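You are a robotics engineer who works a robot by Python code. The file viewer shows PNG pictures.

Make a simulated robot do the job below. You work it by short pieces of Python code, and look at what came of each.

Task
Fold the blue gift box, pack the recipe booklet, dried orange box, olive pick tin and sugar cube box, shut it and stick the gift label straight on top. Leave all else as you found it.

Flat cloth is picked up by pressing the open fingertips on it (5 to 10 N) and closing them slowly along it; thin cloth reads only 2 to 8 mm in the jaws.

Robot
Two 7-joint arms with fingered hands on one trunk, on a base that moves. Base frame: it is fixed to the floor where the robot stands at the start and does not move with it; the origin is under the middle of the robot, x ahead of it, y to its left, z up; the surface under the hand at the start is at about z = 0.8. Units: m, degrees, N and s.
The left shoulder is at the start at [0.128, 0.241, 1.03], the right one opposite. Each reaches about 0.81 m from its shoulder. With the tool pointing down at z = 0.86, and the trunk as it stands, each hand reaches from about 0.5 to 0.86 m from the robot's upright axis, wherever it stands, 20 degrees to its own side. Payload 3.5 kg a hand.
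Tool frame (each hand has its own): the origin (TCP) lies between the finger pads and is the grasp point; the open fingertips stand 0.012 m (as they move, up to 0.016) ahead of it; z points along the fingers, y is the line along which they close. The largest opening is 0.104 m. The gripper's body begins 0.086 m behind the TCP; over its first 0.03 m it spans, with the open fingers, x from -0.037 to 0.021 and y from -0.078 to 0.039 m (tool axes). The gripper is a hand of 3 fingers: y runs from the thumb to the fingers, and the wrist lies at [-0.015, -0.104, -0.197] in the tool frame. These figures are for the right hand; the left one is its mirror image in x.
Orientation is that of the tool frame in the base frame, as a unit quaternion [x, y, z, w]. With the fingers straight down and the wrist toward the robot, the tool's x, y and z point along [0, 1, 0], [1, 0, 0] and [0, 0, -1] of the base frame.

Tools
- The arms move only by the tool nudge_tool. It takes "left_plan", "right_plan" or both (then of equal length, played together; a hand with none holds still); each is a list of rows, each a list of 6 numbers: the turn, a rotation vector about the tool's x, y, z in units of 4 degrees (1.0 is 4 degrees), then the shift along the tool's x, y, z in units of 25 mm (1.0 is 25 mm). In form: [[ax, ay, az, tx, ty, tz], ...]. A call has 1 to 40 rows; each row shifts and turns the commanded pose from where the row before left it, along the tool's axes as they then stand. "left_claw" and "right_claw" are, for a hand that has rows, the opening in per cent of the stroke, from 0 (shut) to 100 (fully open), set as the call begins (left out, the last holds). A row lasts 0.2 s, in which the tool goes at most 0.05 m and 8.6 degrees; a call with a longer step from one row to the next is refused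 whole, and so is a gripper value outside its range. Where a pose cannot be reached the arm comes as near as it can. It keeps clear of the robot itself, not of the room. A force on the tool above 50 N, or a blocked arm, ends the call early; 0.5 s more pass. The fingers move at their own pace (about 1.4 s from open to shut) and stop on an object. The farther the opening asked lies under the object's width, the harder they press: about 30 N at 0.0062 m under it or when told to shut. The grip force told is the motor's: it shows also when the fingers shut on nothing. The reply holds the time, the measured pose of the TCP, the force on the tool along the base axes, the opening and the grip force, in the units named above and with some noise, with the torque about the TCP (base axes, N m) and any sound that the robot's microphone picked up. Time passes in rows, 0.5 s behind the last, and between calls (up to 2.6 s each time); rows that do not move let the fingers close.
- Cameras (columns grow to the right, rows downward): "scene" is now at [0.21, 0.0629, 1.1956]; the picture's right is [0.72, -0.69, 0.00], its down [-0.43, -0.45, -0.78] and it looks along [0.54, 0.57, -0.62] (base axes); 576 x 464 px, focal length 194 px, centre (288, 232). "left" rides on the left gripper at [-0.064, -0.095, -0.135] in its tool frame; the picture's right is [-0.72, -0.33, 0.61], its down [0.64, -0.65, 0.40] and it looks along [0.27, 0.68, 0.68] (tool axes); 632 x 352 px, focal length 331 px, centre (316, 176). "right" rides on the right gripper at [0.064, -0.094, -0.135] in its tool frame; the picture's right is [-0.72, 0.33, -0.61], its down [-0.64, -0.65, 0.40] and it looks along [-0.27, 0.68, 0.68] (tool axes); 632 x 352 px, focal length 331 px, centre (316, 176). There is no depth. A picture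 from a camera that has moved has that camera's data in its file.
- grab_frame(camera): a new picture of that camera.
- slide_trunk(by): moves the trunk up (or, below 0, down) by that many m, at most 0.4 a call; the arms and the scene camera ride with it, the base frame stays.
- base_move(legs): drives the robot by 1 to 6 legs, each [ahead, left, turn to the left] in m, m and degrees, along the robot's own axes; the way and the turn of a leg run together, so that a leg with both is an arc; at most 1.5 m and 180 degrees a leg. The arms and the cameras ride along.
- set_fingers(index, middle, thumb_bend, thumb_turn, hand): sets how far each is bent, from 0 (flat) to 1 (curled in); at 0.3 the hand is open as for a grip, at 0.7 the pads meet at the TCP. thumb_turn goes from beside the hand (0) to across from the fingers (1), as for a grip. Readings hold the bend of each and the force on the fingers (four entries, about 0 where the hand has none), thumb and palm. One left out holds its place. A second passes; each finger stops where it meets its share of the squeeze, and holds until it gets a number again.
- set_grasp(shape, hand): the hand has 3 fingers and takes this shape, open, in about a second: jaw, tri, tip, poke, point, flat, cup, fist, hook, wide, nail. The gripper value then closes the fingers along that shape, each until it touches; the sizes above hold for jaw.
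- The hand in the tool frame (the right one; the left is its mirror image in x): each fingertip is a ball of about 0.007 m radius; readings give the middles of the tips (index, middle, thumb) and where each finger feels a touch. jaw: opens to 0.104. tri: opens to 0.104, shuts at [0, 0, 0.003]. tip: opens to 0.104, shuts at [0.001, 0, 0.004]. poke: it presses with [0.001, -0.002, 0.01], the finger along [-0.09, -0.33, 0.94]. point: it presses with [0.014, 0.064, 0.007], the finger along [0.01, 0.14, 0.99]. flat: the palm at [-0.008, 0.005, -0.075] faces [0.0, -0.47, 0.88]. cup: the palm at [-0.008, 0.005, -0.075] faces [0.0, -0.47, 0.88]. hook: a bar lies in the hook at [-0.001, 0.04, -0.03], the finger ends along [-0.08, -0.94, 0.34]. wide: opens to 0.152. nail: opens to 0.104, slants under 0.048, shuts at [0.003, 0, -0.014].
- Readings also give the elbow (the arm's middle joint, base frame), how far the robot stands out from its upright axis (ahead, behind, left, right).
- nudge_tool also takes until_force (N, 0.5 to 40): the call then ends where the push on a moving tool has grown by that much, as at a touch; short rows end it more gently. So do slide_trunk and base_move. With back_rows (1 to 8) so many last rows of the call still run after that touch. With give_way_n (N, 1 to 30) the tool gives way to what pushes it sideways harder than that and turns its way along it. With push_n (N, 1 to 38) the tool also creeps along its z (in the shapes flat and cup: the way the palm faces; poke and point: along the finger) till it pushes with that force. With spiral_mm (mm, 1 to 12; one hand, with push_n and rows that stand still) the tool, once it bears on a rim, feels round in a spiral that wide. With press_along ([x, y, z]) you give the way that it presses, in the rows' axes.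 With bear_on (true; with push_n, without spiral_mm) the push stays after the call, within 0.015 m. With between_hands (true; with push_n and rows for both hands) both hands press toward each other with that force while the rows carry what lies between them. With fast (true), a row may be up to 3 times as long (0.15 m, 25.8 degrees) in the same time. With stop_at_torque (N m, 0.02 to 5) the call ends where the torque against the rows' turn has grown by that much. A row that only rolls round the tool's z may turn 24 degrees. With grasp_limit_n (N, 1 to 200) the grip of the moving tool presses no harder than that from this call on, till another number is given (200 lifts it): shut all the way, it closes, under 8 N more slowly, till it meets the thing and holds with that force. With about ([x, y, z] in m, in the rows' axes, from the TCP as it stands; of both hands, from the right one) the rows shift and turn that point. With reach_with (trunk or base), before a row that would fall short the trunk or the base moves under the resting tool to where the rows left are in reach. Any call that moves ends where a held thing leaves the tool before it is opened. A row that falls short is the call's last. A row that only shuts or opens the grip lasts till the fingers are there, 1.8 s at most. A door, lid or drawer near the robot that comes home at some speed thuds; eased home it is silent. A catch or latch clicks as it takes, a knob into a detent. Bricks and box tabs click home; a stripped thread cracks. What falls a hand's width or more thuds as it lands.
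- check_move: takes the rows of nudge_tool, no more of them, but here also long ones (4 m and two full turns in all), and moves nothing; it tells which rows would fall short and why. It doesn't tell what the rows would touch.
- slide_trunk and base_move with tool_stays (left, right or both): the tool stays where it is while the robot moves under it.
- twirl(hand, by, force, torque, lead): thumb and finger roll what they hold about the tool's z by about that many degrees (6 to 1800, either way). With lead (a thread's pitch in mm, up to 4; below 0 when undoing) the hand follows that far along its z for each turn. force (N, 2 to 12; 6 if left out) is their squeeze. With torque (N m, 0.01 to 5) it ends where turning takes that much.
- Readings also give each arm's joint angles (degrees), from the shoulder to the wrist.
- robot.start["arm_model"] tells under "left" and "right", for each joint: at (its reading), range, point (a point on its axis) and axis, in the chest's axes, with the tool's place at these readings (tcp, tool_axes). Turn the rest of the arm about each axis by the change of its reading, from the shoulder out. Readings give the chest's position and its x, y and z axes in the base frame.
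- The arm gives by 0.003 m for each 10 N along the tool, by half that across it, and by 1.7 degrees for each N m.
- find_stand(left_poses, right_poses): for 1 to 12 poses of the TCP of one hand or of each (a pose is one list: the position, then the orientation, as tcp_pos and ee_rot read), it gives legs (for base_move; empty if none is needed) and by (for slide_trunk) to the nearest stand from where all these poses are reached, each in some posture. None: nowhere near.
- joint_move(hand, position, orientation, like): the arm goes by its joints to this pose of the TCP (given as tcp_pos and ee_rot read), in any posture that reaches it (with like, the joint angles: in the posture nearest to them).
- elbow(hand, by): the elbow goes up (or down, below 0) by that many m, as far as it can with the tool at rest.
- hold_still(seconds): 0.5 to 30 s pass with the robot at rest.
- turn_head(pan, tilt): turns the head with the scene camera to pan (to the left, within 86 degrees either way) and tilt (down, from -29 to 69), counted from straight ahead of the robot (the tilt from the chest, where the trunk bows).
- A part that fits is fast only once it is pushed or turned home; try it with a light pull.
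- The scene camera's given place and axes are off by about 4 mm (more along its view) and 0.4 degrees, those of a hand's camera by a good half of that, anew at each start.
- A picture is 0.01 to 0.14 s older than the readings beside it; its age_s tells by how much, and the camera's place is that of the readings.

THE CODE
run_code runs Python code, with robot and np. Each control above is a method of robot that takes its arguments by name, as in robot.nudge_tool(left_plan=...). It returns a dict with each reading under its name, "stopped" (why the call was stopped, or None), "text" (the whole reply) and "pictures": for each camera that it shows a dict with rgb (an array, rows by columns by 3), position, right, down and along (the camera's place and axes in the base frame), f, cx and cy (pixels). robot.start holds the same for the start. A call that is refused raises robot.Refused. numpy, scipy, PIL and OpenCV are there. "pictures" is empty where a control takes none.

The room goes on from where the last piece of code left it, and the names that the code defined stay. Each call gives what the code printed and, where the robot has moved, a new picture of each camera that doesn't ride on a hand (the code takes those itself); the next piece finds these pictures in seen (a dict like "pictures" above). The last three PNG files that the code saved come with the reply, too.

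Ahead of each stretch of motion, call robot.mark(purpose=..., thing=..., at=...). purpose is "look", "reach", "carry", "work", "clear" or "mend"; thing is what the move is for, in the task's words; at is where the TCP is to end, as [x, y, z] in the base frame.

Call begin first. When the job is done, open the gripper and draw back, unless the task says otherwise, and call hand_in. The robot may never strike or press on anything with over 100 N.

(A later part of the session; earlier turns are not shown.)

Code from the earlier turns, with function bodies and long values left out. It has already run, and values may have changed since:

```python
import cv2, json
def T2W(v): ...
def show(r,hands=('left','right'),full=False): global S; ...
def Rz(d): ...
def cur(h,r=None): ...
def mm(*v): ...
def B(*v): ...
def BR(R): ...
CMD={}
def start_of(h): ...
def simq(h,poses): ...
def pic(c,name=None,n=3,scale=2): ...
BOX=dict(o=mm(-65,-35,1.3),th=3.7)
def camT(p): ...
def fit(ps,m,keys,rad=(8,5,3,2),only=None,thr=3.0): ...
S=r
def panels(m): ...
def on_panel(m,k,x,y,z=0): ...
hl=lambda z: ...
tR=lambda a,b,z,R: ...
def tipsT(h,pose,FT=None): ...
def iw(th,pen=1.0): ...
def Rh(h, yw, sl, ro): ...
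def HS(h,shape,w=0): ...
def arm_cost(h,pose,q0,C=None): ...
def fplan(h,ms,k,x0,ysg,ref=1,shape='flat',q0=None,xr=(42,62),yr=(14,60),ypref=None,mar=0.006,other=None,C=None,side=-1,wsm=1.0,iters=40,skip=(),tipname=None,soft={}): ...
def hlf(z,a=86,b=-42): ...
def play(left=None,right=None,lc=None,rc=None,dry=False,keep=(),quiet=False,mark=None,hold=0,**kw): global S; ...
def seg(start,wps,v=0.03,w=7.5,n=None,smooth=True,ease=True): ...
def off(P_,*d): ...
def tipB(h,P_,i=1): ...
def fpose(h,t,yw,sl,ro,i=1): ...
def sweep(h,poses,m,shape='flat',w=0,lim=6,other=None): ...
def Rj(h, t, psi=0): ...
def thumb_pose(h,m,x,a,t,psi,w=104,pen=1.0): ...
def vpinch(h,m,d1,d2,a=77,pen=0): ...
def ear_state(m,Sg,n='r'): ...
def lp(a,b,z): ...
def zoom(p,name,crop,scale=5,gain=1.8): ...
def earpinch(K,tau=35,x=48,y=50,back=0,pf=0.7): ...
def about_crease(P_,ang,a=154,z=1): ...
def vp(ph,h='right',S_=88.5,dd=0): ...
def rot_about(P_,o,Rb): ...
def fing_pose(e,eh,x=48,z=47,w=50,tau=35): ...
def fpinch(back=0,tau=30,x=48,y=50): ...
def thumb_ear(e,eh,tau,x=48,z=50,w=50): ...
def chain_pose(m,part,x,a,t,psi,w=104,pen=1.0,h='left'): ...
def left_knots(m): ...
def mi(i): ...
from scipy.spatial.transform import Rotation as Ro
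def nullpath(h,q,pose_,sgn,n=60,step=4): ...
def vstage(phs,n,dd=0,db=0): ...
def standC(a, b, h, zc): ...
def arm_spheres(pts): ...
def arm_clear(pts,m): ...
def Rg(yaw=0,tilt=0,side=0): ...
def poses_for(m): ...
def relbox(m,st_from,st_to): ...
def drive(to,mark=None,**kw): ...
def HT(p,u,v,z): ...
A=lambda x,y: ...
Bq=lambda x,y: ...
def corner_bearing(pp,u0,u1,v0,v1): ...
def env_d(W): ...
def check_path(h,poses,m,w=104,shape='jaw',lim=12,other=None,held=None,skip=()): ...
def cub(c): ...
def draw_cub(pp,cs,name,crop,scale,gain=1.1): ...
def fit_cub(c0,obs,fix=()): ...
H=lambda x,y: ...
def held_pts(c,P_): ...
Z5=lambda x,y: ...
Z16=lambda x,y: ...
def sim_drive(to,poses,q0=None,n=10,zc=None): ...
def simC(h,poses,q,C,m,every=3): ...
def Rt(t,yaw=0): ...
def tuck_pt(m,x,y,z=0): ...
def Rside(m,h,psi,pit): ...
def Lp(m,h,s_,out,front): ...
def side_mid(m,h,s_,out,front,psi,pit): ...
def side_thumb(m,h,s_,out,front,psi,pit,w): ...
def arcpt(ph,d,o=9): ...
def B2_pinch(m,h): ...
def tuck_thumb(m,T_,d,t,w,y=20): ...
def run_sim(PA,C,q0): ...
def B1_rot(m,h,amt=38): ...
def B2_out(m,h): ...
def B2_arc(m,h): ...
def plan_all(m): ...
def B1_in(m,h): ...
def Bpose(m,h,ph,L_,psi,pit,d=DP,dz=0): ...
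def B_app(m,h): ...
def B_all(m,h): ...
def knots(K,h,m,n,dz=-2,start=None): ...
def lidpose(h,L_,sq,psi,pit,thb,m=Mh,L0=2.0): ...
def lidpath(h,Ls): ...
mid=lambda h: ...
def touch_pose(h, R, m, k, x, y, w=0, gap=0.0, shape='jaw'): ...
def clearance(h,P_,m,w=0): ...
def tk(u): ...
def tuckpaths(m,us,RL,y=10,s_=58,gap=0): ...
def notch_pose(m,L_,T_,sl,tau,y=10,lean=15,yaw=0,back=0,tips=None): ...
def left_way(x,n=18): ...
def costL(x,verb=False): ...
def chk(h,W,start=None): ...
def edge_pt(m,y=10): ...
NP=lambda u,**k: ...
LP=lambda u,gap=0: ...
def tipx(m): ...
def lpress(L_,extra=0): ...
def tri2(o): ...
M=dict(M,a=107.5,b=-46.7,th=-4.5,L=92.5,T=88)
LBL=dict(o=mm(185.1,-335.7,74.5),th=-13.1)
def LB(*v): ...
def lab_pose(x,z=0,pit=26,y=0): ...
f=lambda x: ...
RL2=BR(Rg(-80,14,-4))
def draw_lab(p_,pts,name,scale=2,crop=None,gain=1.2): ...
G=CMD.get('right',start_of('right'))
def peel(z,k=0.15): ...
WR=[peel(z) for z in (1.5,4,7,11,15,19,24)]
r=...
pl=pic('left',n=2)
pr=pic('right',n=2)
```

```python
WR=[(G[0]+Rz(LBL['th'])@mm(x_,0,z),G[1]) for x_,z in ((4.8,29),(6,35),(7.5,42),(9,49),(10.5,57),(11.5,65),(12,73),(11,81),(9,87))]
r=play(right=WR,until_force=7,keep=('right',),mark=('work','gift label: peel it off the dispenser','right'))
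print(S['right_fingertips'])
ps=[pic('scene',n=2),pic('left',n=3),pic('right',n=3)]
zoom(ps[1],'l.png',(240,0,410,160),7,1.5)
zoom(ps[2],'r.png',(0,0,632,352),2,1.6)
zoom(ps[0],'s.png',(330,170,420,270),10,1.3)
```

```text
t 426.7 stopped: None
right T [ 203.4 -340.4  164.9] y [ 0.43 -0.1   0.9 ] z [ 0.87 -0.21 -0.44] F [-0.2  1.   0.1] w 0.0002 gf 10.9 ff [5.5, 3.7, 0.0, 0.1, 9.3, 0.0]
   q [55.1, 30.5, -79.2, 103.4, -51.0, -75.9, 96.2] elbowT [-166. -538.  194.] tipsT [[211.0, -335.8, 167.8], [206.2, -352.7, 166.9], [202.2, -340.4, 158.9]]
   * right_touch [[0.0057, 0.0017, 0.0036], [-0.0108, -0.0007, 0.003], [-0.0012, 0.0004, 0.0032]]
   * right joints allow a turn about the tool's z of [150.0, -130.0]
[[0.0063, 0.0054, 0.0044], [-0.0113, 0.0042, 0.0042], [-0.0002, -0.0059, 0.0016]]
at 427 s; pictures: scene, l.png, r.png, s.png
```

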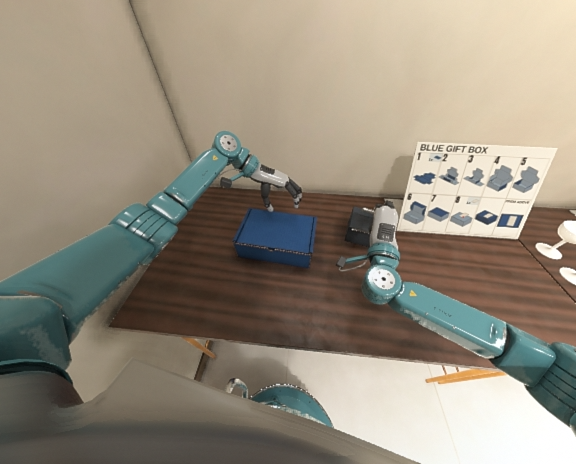

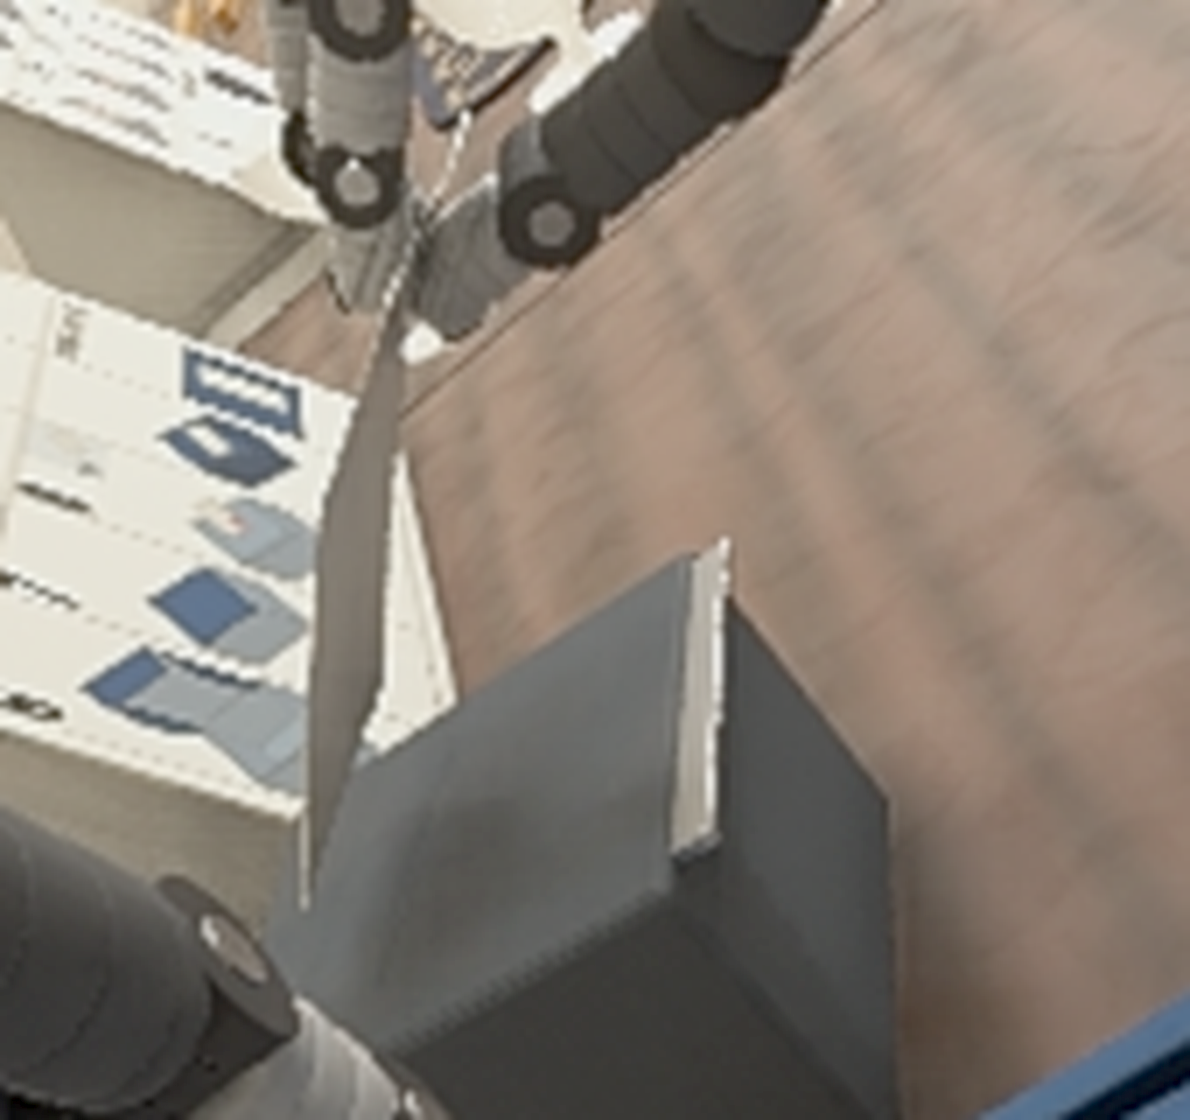

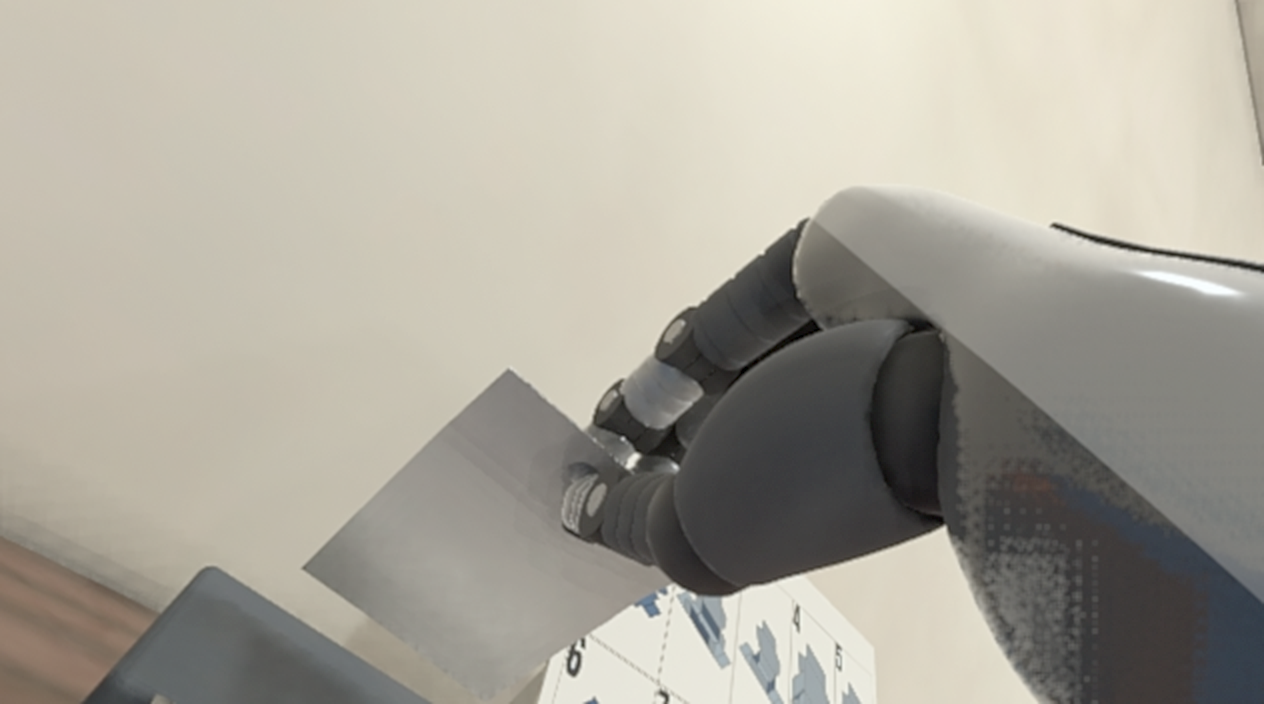

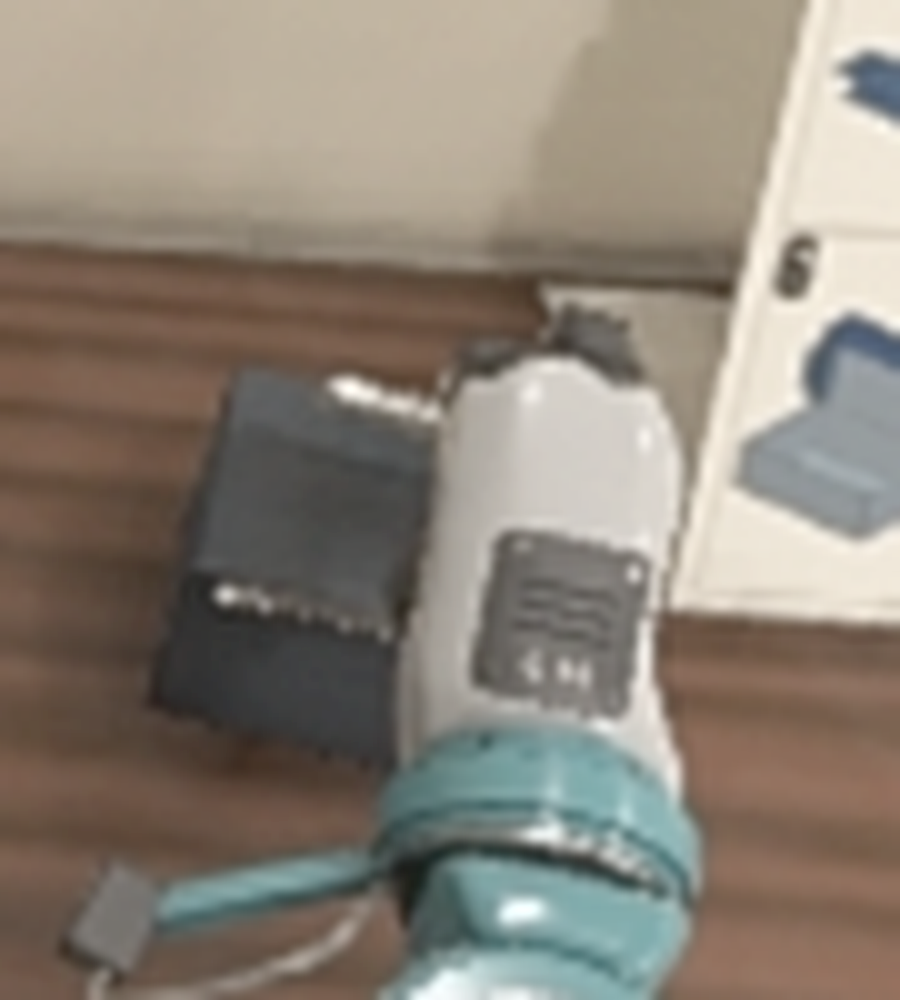

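```python
P_,R_=cur('right')
for k,o in {'NL':[(ps[2],254.5,184.5),(ps[1],295,43.6)],'FL':[(ps[2],151,284),(ps[1],283.6,130),(ps[0],363,208.3)],'FR':[(ps[2],247,356),(ps[1],294.6,98.6)]}.items():
    X,e=tri2(o); print(k,np.round(X*1000,1),e,'tool',np.round((X-P_)@R_*1000,1),'rel',np.round(Rz(-LBL['th'])@(X-P_)*1000,1))
zoom(ps[2],'r.png',(130,170,350,352),6,1.3)
```

```text
NL [ 212.3 -302.   170.8] [np.float64(1.4), np.float64(1.4)] tool [39.4  5.5 -2.9] rel [ 0.  39.5  5.9]
FL [ 297.4 -328.5   94.2] [np.float64(6.1), np.float64(2.4), np.float64(4.7)] tool [ 34.  -24.4 110.6] rel [ 88.9  33.  -70.7]
FR [ 275.6 -407.9   88.5] [np.float64(2.5), np.float64(2.5)] tool [-48.3 -31.3 110.9] rel [ 85.7 -49.3 -76.4]
at 427 s; pictures: r.png
```

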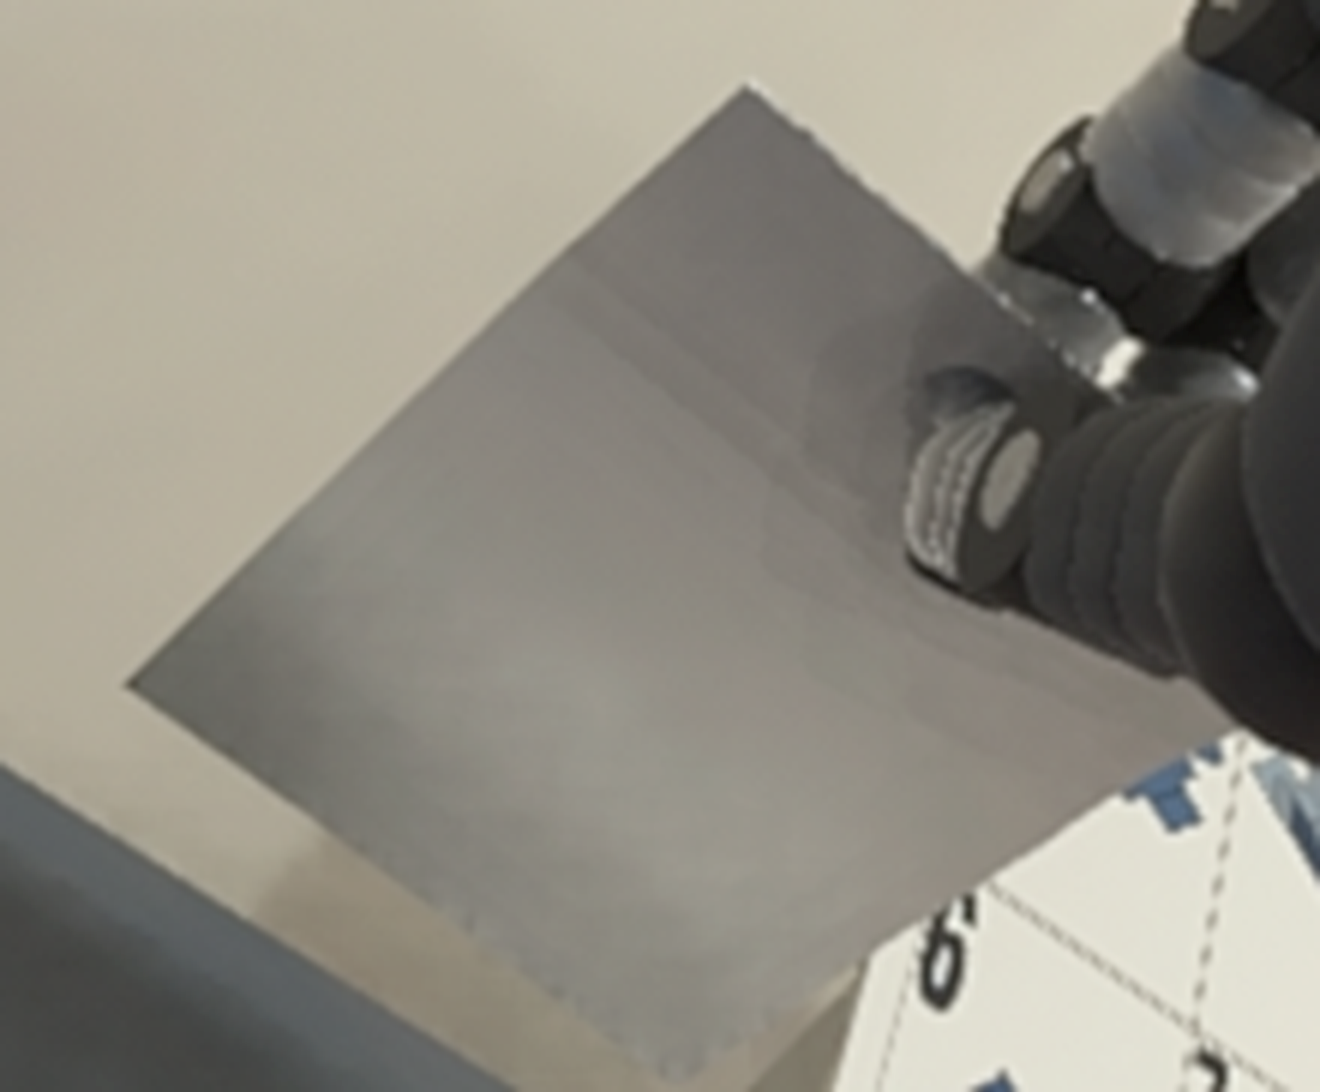

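```python
def rpose(x,y,z,pit,yaw=3,roll=-4.5): return B(x,y,z-1.3),Rt(90-pit,yaw)@Rz(roll)
CR=start_of('right'); HV=rpose(40,-18.5,152,11)
rv=Ro.from_matrix(HV[1]@CR[1].T).as_rotvec(); f=lambda x:Ro.from_rotvec(rv*x).as_matrix()@CR[1]
WR=seg(CR,[(mm(178,-250,168),f(0.55)),(mm(153,-130,161),f(0.95)),HV],v=0.022)
CL=start_of('left'); WLend=(B(160,-10,168),RL2)
WL=seg(CL,[WLend],n=6); WL=WL+[WL[-1]]*(len(WR)-len(WL))
print(len(WR)); play(left=WL,right=WR,dry=True)
low=[rpose(36,-18.5,130,12),rpose(32,-18.5,116,18),rpose(31,-18.5,104,25)]
print(chk('right',WR+seg(HV,low,n=6)))
check_path('right',WR+low,M,w=0,lim=20,other=lambda i:('left',WL[min(i,len(WL)-1)],'jaw',20))
print([np.round(q).astype(int).tolist() for q,_ in simq('right',WR+low)][::3])
```

```text
14
left model: err 0.0000 q [ 76.  21. -36.  45. -90.  84. 117.] elbow [ 11. 145. 291.] wrist [281.  82. 334.]
right model: err 0.0000 q [ 50.  -6. -93.  74. -76. -81. 100.] elbow [-147. -346.  154.] wrist [-68. -86.  89.]
CHECK 14 rows: every row is in reach
left fingertips at the last pose, as now bent (base frame): [[0.576, 0.423, 0.974], [0.593, 0.425, 0.973], [0.569, 0.502, 0.955]]
right fingertips at the last pose, as now bent (base frame): [[0.46, 0.461, 0.956], [0.461, 0.444, 0.956], [0.456, 0.454, 0.946]]
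every row is in reach
right model: err 0.0000 q [ 46.  -5. -90.  79. -66. -78.  94.] elbow [-162. -350.  142.] wrist [-86. -85.  94.]
  14 [142. -68. 130.] {'F-thumb': 19}
  15 [138. -68. 116.] {'F-thumb': 11, 'L-thumb': 15, 'T-thumb': 15}
  16 [137. -68. 104.] {'F-thumb': 3, 'L-thumb': 7, 'T-thumb': 7}
right model: err 0.0000 q [ 46.  -5. -90.  79. -66. -78.  94.] elbow [-162. -350.  142.] wrist [-86. -85.  94.]
[[55, 29, -80, 103, -53, -76, 97], [54, 24, -84, 101, -62, -78, 98], [53, 16, -88, 96, -68, -79, 97], [52, 7, -91, 88, -73, -80, 98], [50, -5, -93, 76, -76, -81, 99], [47, -6, -93, 75, -72, -80, 99]]
at 427 s; pictures: scene
```

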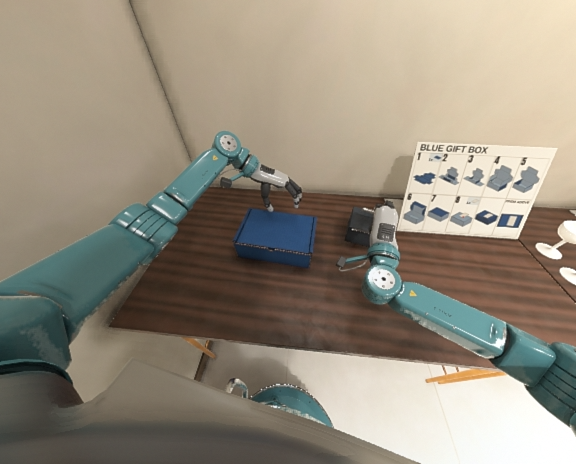

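```python
r=play(left=WL,right=WR,lc=38,keep=('left','right'),hold=1,mark=('carry','gift label','right'))
print(S['left_fingertips'],S['right_fingertips'])
ps=[pic('scene',n=3),pic('left',n=3),pic('right',n=3)]
TG=lambda m,y0=-18:[on_panel(m,'L',s_,y0+y,-1.4) for s_,y in ((15.5,39),(15.5,-39),(135.5,-39),(135.5,39))]
Ml=fit([ps[1]],dict(M,z=-3),['a','b','th','z'],rad=(12,8,5,3,2))
draw_lab(ps[1],TG(Ml),'l.png',2)
zoom(ps[2],'r.png',(0,0,632,352),2,1.3)
draw_lab(ps[0],TG(M),'s.png',8,(220,170,340,280))
```

```text
t 430.0 stopped: None
left T [267.7 -68.8 166.8] y [ 0.1  -0.97  0.24] z [-0.05 -0.25 -0.97] F [-0.2  0.3 -0.1] w 0.0383 gf 0.1 ff [0.0, 0.0, 0.0, 0.0, 0.0, 0.0]
   q [76.2, 20.8, -35.9, 45.2, -89.9, 84.3, 117.1] elbowT [ 14. 147. 289.] tipsT [[263.5, -95.3, 170.1], [281.0, -95.2, 168.9], [264.5, -42.3, 157.2]]
right T [146.  -68.1 152.2] y [0.2  0.07 0.98] z [ 0.98 -0.02 -0.19] F [ 1.   0.2 -0.2] w 0.0002 gf 11.0 ff [5.2, 3.4, 0.0, 0.1, 8.8, 0.0]
   q [49.8, -6.1, -93.0, 75.0, -75.7, -81.2, 99.1] elbowT [-145. -346.  154.] tipsT [[151.4, -61.5, 156.1], [150.9, -79.1, 156.4], [146.4, -68.7, 146.1]]
   * right_touch [[0.0062, 0.0001, 0.0028], [-0.0111, -0.0004, 0.0027], [-0.0005, -0.0005, 0.0034]]
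   * left joints allow a turn about the tool's z of [10.0, -40.0]
   * right joints allow a turn about the tool's z of [20.0, -200.0]
[[-0.0066, 0.0259, 0.0036], [0.0109, 0.0273, 0.0039], [-0.0003, -0.0282, 0.0029]] [[0.0063, 0.0054, 0.0044], [-0.0113, 0.0042, 0.0042], [-0.0002, -0.0059, 0.0016]]
{'a': 181.8, 'b': -286.7, 'th': -4.7, 'z': -215.2} n 393 med 0.04
at 430 s; pictures: scene, l.png, r.png, s.png
```

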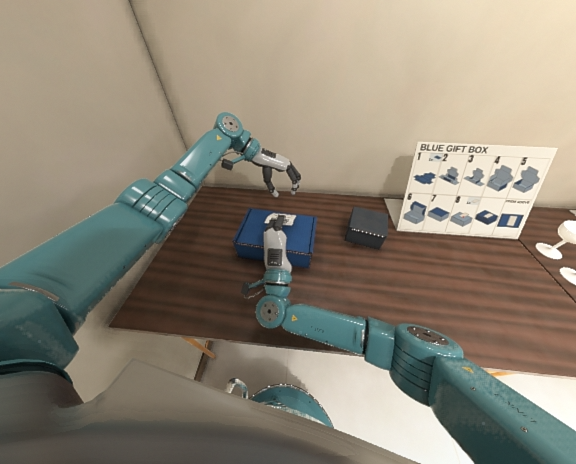

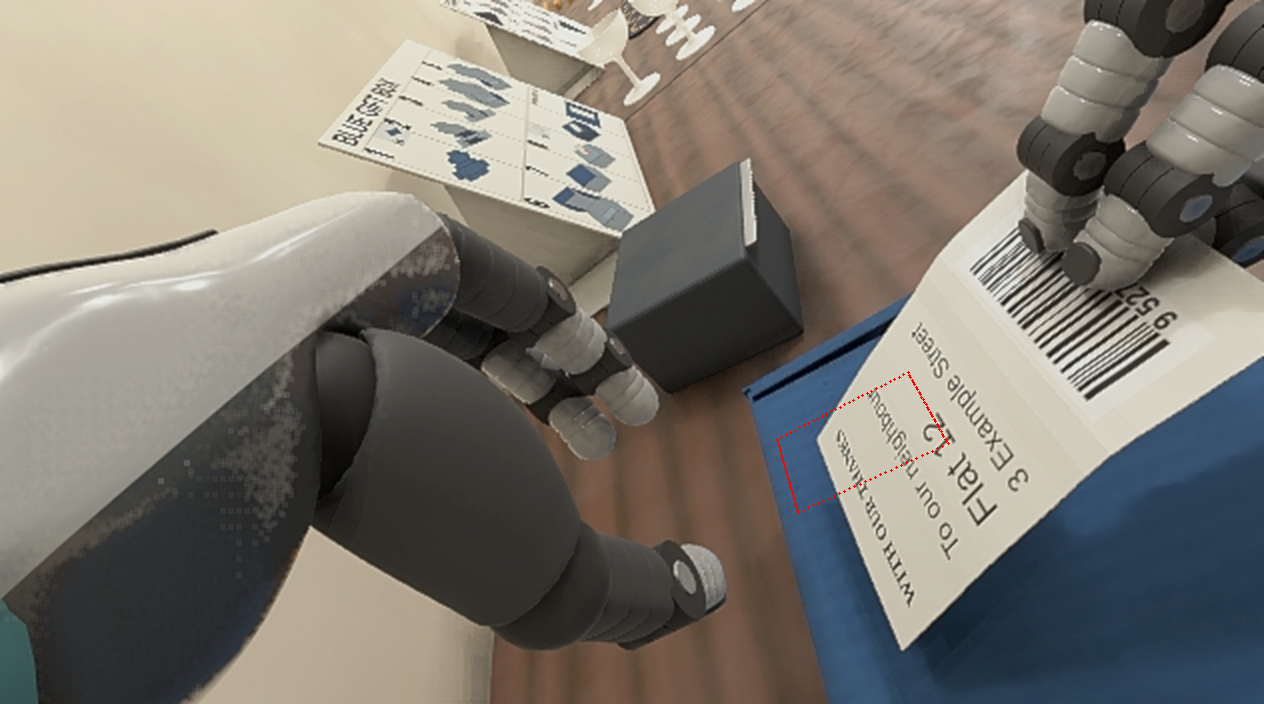

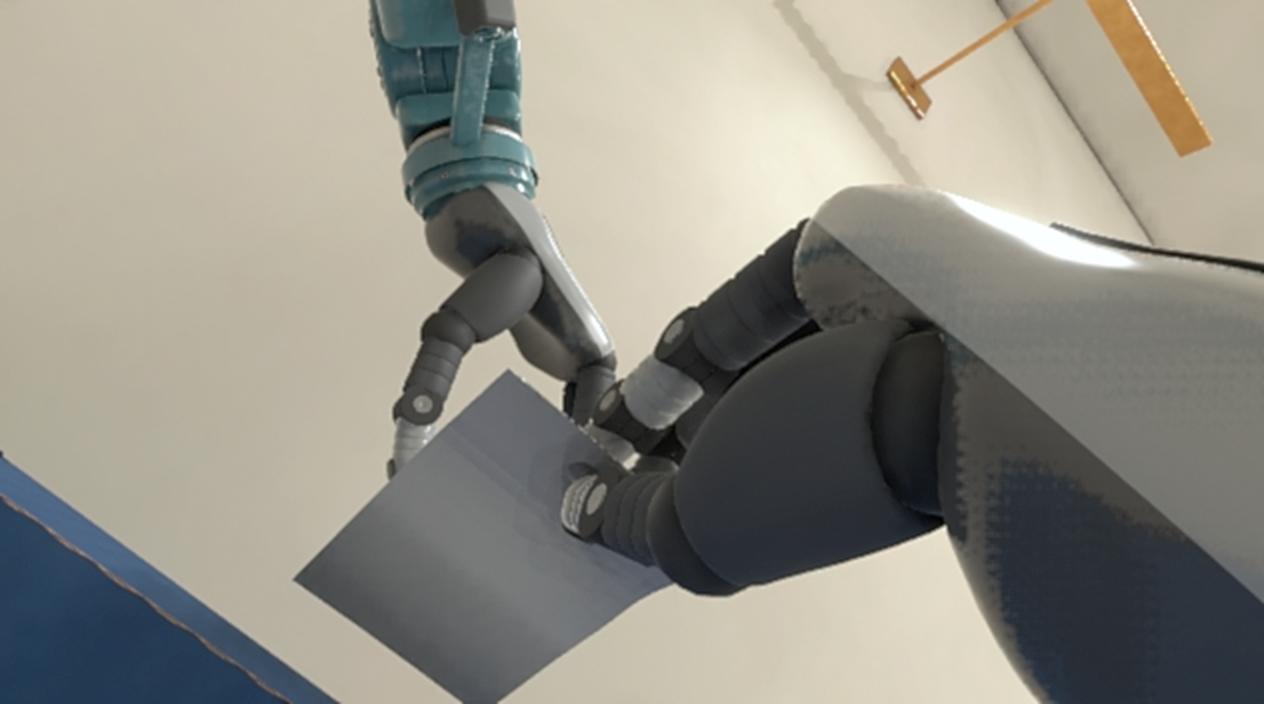

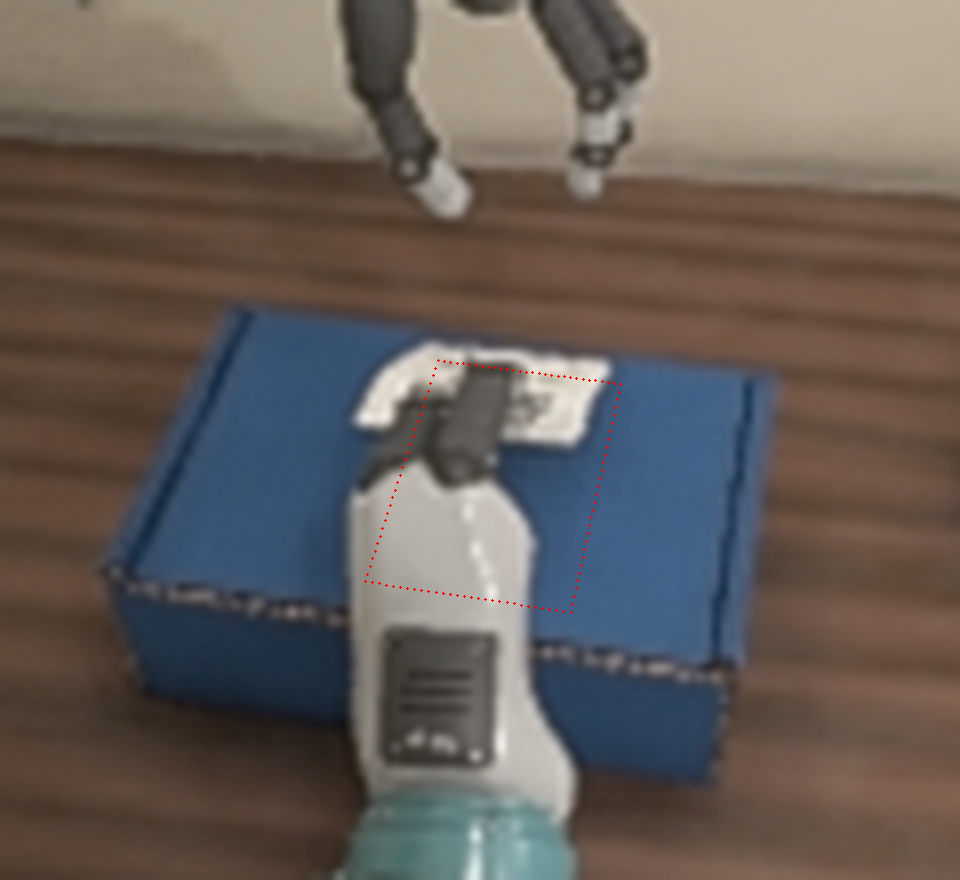

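```python
def blueness(p_): 
    I=np.asarray(p_['rgb'],np.float32); return I
def edge_line(p_,a_,b_,rad=5,n=25):
    I=cv2.GaussianBlur(np.asarray(p_['rgb'],np.float32),(0,0),0.6); a_,b_=np.array(a_,float),np.array(b_,float); t=(b_-a_)/np.linalg.norm(b_-a_); nn=np.array([-t[1],t[0]])
    ds=np.arange(-rad,rad+.01,0.1); Q=(a_+(b_-a_)*np.linspace(0.08,0.92,n)[:,None])[:,None]+ds[None,:,None]*nn
    V=cv2.remap(I,(Q[...,0]-0.5).astype(np.float32),(Q[...,1]-0.5).astype(np.float32),cv2.INTER_LINEAR,borderMode=cv2.BORDER_REPLICATE); G_=np.linalg.norm(V[:,10:]-V[:,:-10],axis=-1); d=ds[5:-5][G_.argmax(1)]
    u=np.linspace(0.08,0.92,n); w=np.ones(n)
    for _ in range(5):
        k=np.polyfit(u,d,1,w=w); e=d-np.polyval(k,u); w=1/np.sqrt(1+(e/0.3)**2)**2
    return a_+nn*np.polyval(k,0),b_+nn*np.polyval(k,1),float(np.median(np.abs(e)))
def onz(p_,uv,z):
    c=camT(p_); d=c['along']+c['right']*(uv[0]-c['cx'])/c['f']+c['down']*(uv[1]-c['cy'])/c['f']; return c['position']+d*(z/1000-c['position'][2])/d[2]
inB=lambda X:np.round(Rz(-BOX['th'])@(X-BOX['o'])*1000+[0,0,1.3],1)
for k,o in {'FL':[(ps[2],146.5,289),(ps[1],451.5,325)],'FR':[(ps[2],241,356.5),(ps[1],409,220)],'FLs':[(ps[0],273.5,212.9),(ps[1],451.5,325)],'FRs':[(ps[0],296.4,215.3),(ps[1],409,220)],'NL':[(ps[2],254.5,184.5),(ps[0],264.4,223.3)]}.items():
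    X,e=tri2(o); print(k,inB(X),e)
a_,b_,e=edge_line(ps[1],(376,206),(415,350)); print('hinge',e,[inB(onz(ps[1],u,z)) for z in (80,83) for u in (a_,b_)])
a_,b_,e=edge_line(ps[1],(409,220),(451.5,325)); print('far',e,[inB(onz(ps[1],u,z)) for z in (92,96,100) for u in (a_,b_)])
print('corner',inB(onz(ps[1],(372,194.5),81)))
a_,b_,e=edge_line(ps[2],(146.5,289),(232,351)); print('far r',a_,b_,e)
a_,b_,e=edge_line(ps[2],(249,351),(305,308)); print('side r',a_,b_,e)
```

```text
FL [132.9  21.7  98.4] [np.float64(1.9), np.float64(1.9)]
FR [135.  -56.2 100.4] [np.float64(0.6), np.float64(0.6)]
FLs [131.7  21.4 100.5] [np.float64(1.0), np.float64(1.0)]
FRs [133.5 -54.4 101.8] [np.float64(1.4), np.float64(1.4)]
NL [ 29.6  21.  152.9] [np.float64(0.7), np.float64(0.7)]
hinge 0.15104996773484233 [array([ 164.4, -107.9,   80. ]), array([164.2,  17.1,  80. ]), array([ 163.2, -104.7,   83. ]), array([163. ,  18.4,  83. ])]
far 0.20558114405751704 [array([138. , -64.8,  92. ]), array([135.3,  16.5,  92. ]), array([136.8, -61.2,  96. ]), array([134.3,  18.4,  96. ]), array([135.7, -57.5, 100. ]), array([133.2,  20.3, 100. ])]
corner [ 165.1 -122.9   81. ]
far r [146.304 289.27 ] [231.627 351.514] 0.16305225635483056
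side r [248.934 350.913] [306.414 309.842] 0.1594295341035829
at 430 s; pictures: none, as the robot has not moved
```

```python
yw=2.3
WR=[rpose(*k,yaw=yw,roll=-4) for k in ((43,-17.8,150,11),(47.5,-17.6,146,11),(51,-17.5,141,11),(52.3,-17.5,136.5,11),(52,-17.5,133,11.3),(50.4,-17.5,129.5,12.3),(48.8,-17.5,126,13.6))]
r=play(right=WR,keep=('right',),mark=('carry','gift label','right'))
ps=[pic('scene',n=2),pic('left',n=3),pic('right',n=3)]
zoom(ps[1],'l.png',(0,0,632,352),2,1.2)
zoom(ps[2],'r.png',(0,0,632,352),2,1.3)
draw_lab(ps[0],TG(dict(M,a=112.5)),'s.png',8,(220,170,340,280))
```

```text
t 431.7 stopped: None
right T [155.4 -69.1 127. ] y [0.24 0.07 0.97] z [ 0.97 -0.04 -0.24] F [ 0.  -1.1 -0.3] w 0.0002 gf 11.4 ff [5.2, 3.5, 0.0, 0.0, 8.8, 0.0]
   q [49.2, -8.0, -93.7, 68.8, -73.9, -80.8, 103.0] elbowT [-149. -339.  152.] tipsT [[161.1, -62.6, 130.7], [160.2, -80.2, 130.9], [155.5, -69.7, 120.9]]
   * right_touch [[0.006, 0.0, 0.0034], [-0.0113, -0.0005, 0.0027], [-0.0012, -0.0002, 0.0034]]
   * right joints allow a turn about the tool's z of [20.0, -200.0]
at 432 s; pictures: scene, l.png, r.png, s.png
```

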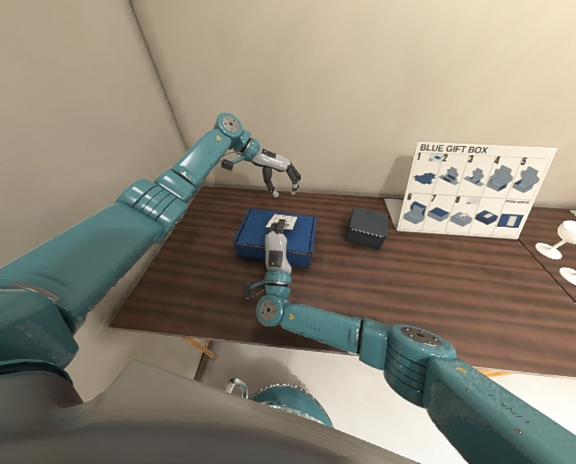

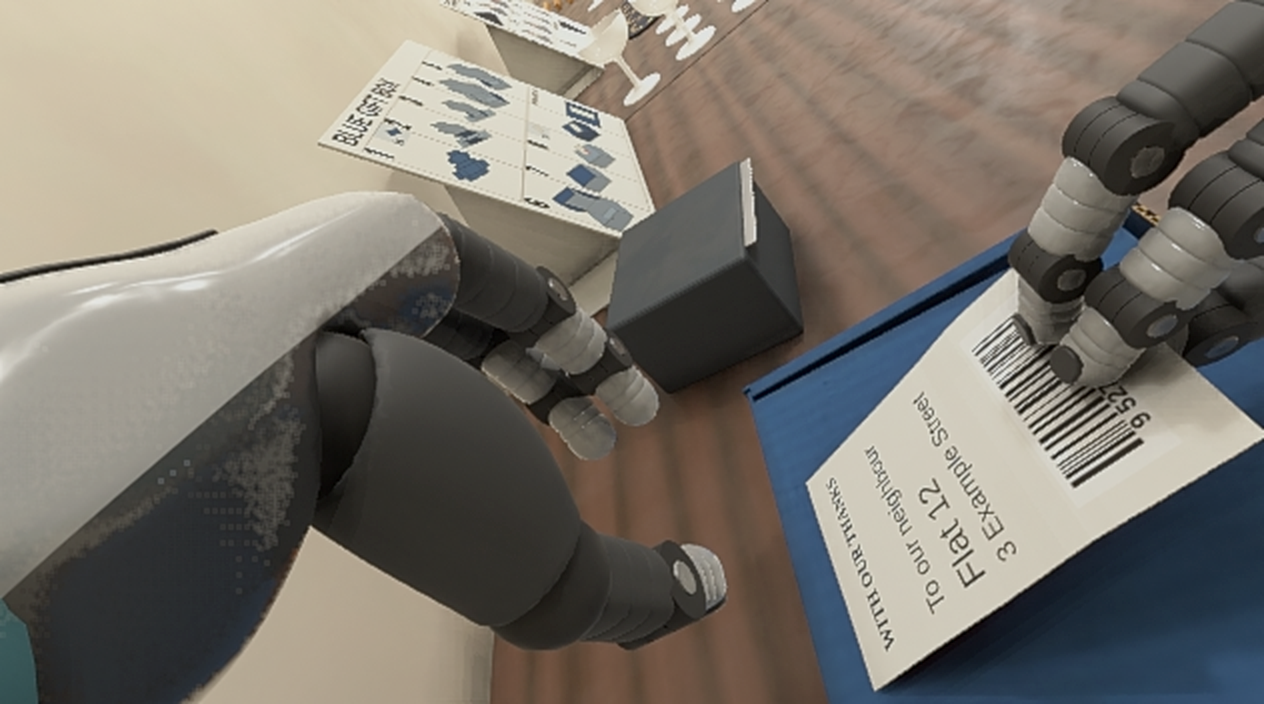

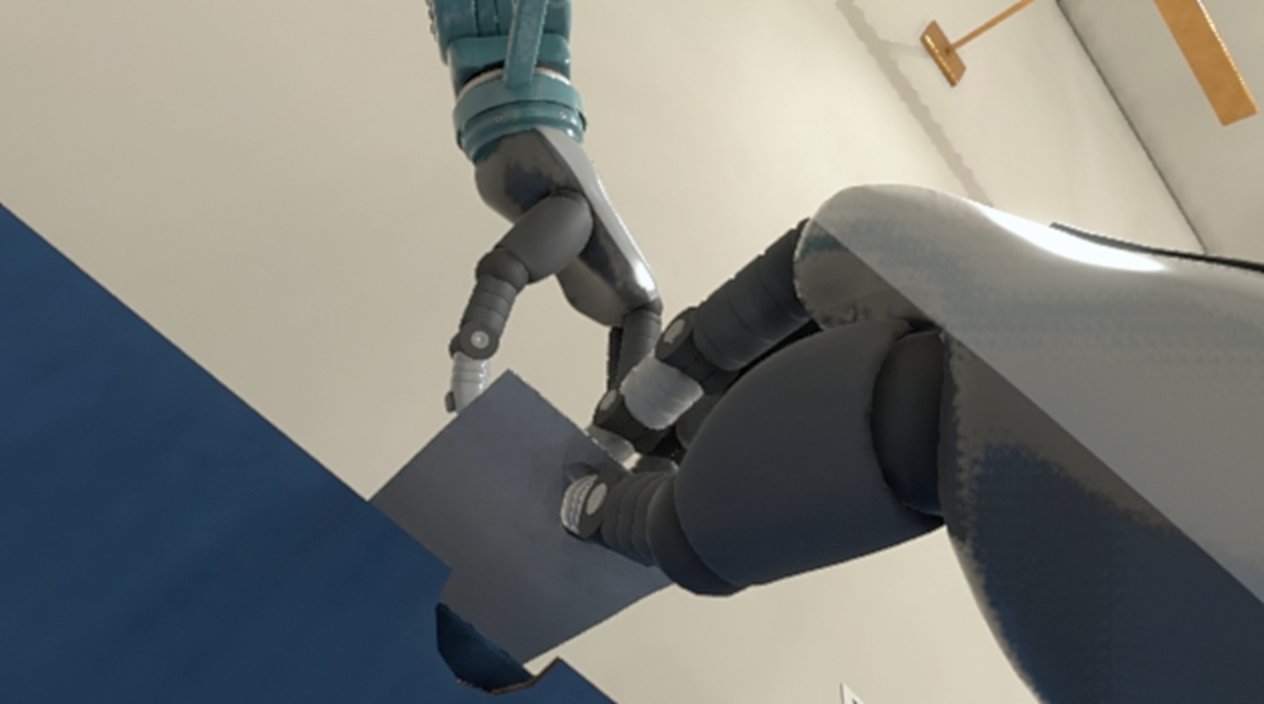

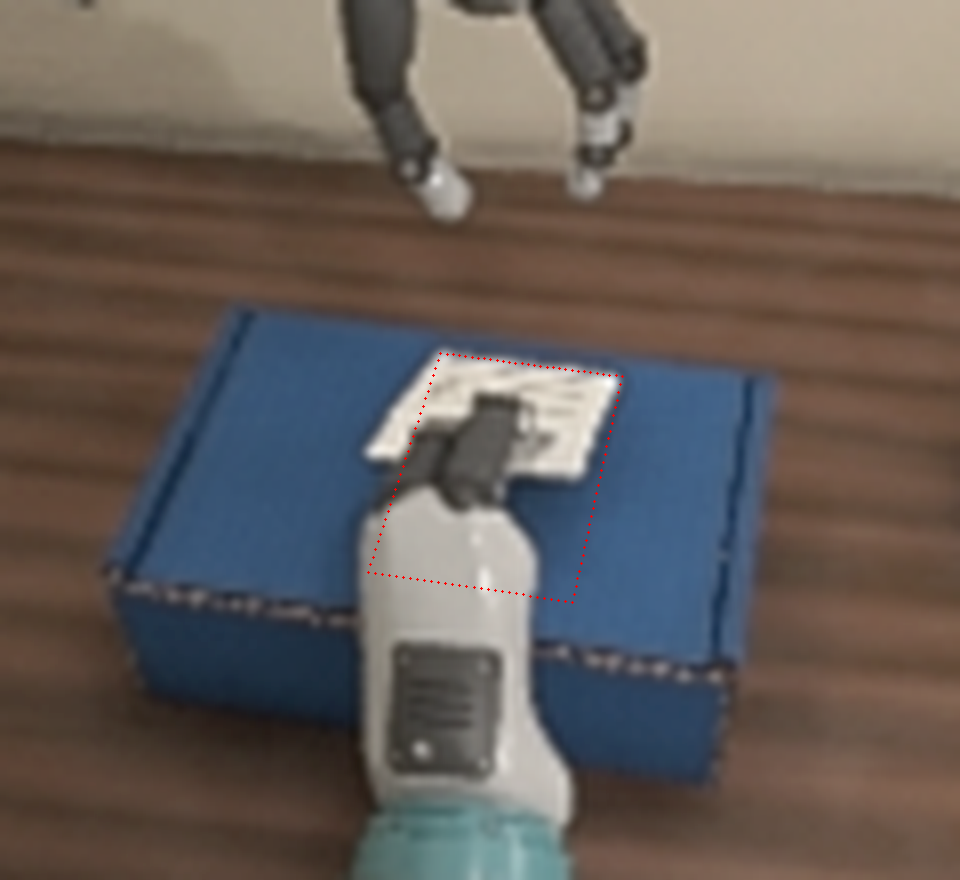

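```python
def lab_far(p_,a_,b_,z=82):
    a_,b_,e=edge_line(p_,a_,b_); A_,B_=inB(onz(p_,a_,z)),inB(onz(p_,b_,z)); print('far',A_,B_,'angle',round(np.degrees(np.arctan2(A_[0]-B_[0],B_[1]-A_[1])),2),round(e,2))
lab_far(ps[1],(403.2,241.5),(438,345)); lab_far(ps[1],(376,206),(415,350))
def lpose(x,y,z,tilt=0,yaw=-84): return B(x,y,z-1.3),BR(Rg(yaw,tilt,0))
WR=[rpose(*k,yaw=yw,roll=-4) for k in ((47.6,-17.5,123.5,14.8),(46.3,-17.5,120,16.5),(45,-17.5,116.5,18.5),(44,-17.5,113,20.5),(43,-17.5,110,22.5),(42.4,-17.5,107.5,24),(42.2,-17.5,106.5,24.5))]
WL=seg(start_of('left'),[lpose(140,-18,135,3),lpose(132,-18,112)],n=7)
play(left=WL,right=WR,dry=True)
check_path('left',WL+[lpose(132,-18,92),lpose(90,-18,92),lpose(45,-18,92)],M,w=38,lim=10,other=lambda i:('right',WR[min(i,6)],'jaw',0)); check_path('right',WR,M,w=0,lim=10)
print([np.round(q).astype(int).tolist() for q,_ in simq('left',WL+[lpose(132,-18,92),lpose(90,-18,92),lpose(45,-18,92)])][6:])
```

```text
far [149.8 -57.3  82. ] [149.   19.7  82. ] angle 0.6 0.22
far [ 163.7 -105.6   82. ] [163.4  18.1  82. ] angle 0.14 0.25
left model: err 0.0000 q [ 71.  22. -44.  59. -99.  82. 123.] elbow [  1. 150. 265.] wrist [250.  30. 309.]
right model: err 0.0000 q [ 47.  -7. -90.  76. -65. -78.  96.] elbow [-156. -344.  147.] wrist [-75. -81.  94.]
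CHECK 7 rows: every row is in reach
left fingertips at the last pose, as now bent (base frame): [[0.544, 0.429, 0.907], [0.561, 0.429, 0.907], [0.545, 0.483, 0.908]]
right fingertips at the last pose, as now bent (base frame): [[0.463, 0.462, 0.91], [0.463, 0.445, 0.91], [0.457, 0.455, 0.901]]
left model: err 0.0000 q [  57.   33.  -43.   90. -101.   80.  139.] elbow [-43. 213. 221.] wrist [163.  37. 289.]
  7 [238. -75.  92.] {'K-middletip': 3, 'L-middletip': -1}
  8 [196. -72.  92.] {'L-middletip': 0}
  9 [151. -68.  92.] {'L-middletip': 0, 'hand': 1}
right model: err 0.0000 q [ 47.  -7. -90.  76. -65. -78.  96.] elbow [-156. -344.  147.] wrist [-75. -81.  94.]
  2 [151. -68. 116.] {'F-thumb': 9}
  3 [150. -68. 113.] {'F-thumb': 8}
  4 [149. -68. 110.] {'F-thumb': 7}
  5 [148. -67. 108.] {'F-thumb': 5, 'L-thumb': 9, 'T-thumb': 9}
  6 [148. -67. 106.] {'F-thumb': 5, 'L-thumb': 8, 'T-thumb': 8}
left model: err 0.0000 q [  57.   33.  -43.   90. -101.   80.  139.] elbow [-43. 213. 221.] wrist [163.  37. 289.]
[[71, 22, -44, 59, -99, 82, 123], [70, 22, -44, 57, -100, 81, 121], [63, 28, -44, 75, -100, 81, 131], [57, 33, -43, 90, -101, 80, 139]]
at 432 s; pictures: scene
```

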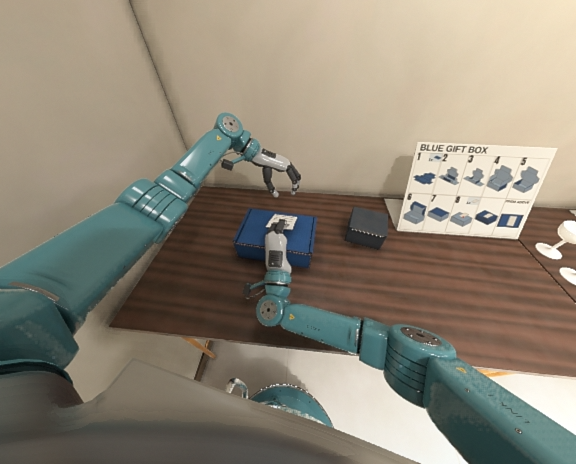

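```python
WR=[off(w,-d,0,0) for w,d in zip(WR,np.linspace(0.2,1.2,7))]
r=play(left=WL,right=WR,keep=('left','right'),mark=('carry','gift label','right'))
ps=[pic('scene',n=2),pic('left',n=3),pic('right',n=3)]
zoom(ps[1],'l.png',(0,0,632,352),2,1.2)
zoom(ps[2],'r.png',(0,0,632,352),2,1.3)
draw_lab(ps[0],TG(dict(M,a=112.5)),'s.png',8,(220,170,340,280))
```

```text
t 433.6 stopped: None
left T [237.8 -74.3 110. ] y [ 0.03 -1.   -0.  ] z [-0.01  0.   -1.  ] F [ 0.5 -0.2 -0.6] w 0.0383 gf 0.0 ff [0.1, 0.1, 0.0, 0.2, 0.0, 0.0]
   q [71.3, 22.2, -44.6, 58.5, -98.9, 82.3, 123.3] elbowT [  3. 150. 264.] tipsT [[231.9, -100.4, 106.4], [249.4, -101.3, 106.0], [236.7, -46.1, 107.1]]
right T [147.5 -69.  105.9] y [0.42 0.06 0.9 ] z [ 0.91 -0.04 -0.42] F [-0.5  0.   0.2] w 0.0002 gf 10.6 ff [5.3, 3.5, 0.1, 0.0, 8.8, 0.0]
   q [46.9, -6.3, -89.9, 76.6, -64.9, -78.1, 94.2] elbowT [-156. -349.  144.] tipsT [[153.8, -62.6, 108.5], [152.9, -80.2, 108.7], [147.3, -69.0, 98.8]]
   * right_touch [[0.0059, 0.0, 0.0022], [-0.0113, -0.0007, 0.0028], [-0.0004, -0.001, 0.003]]
   * left joints allow a turn about the tool's z of [20.0, -50.0]
   * right joints allow a turn about the tool's z of [20.0, -190.0]
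at 434 s; pictures: scene, l.png, r.png, s.png
```

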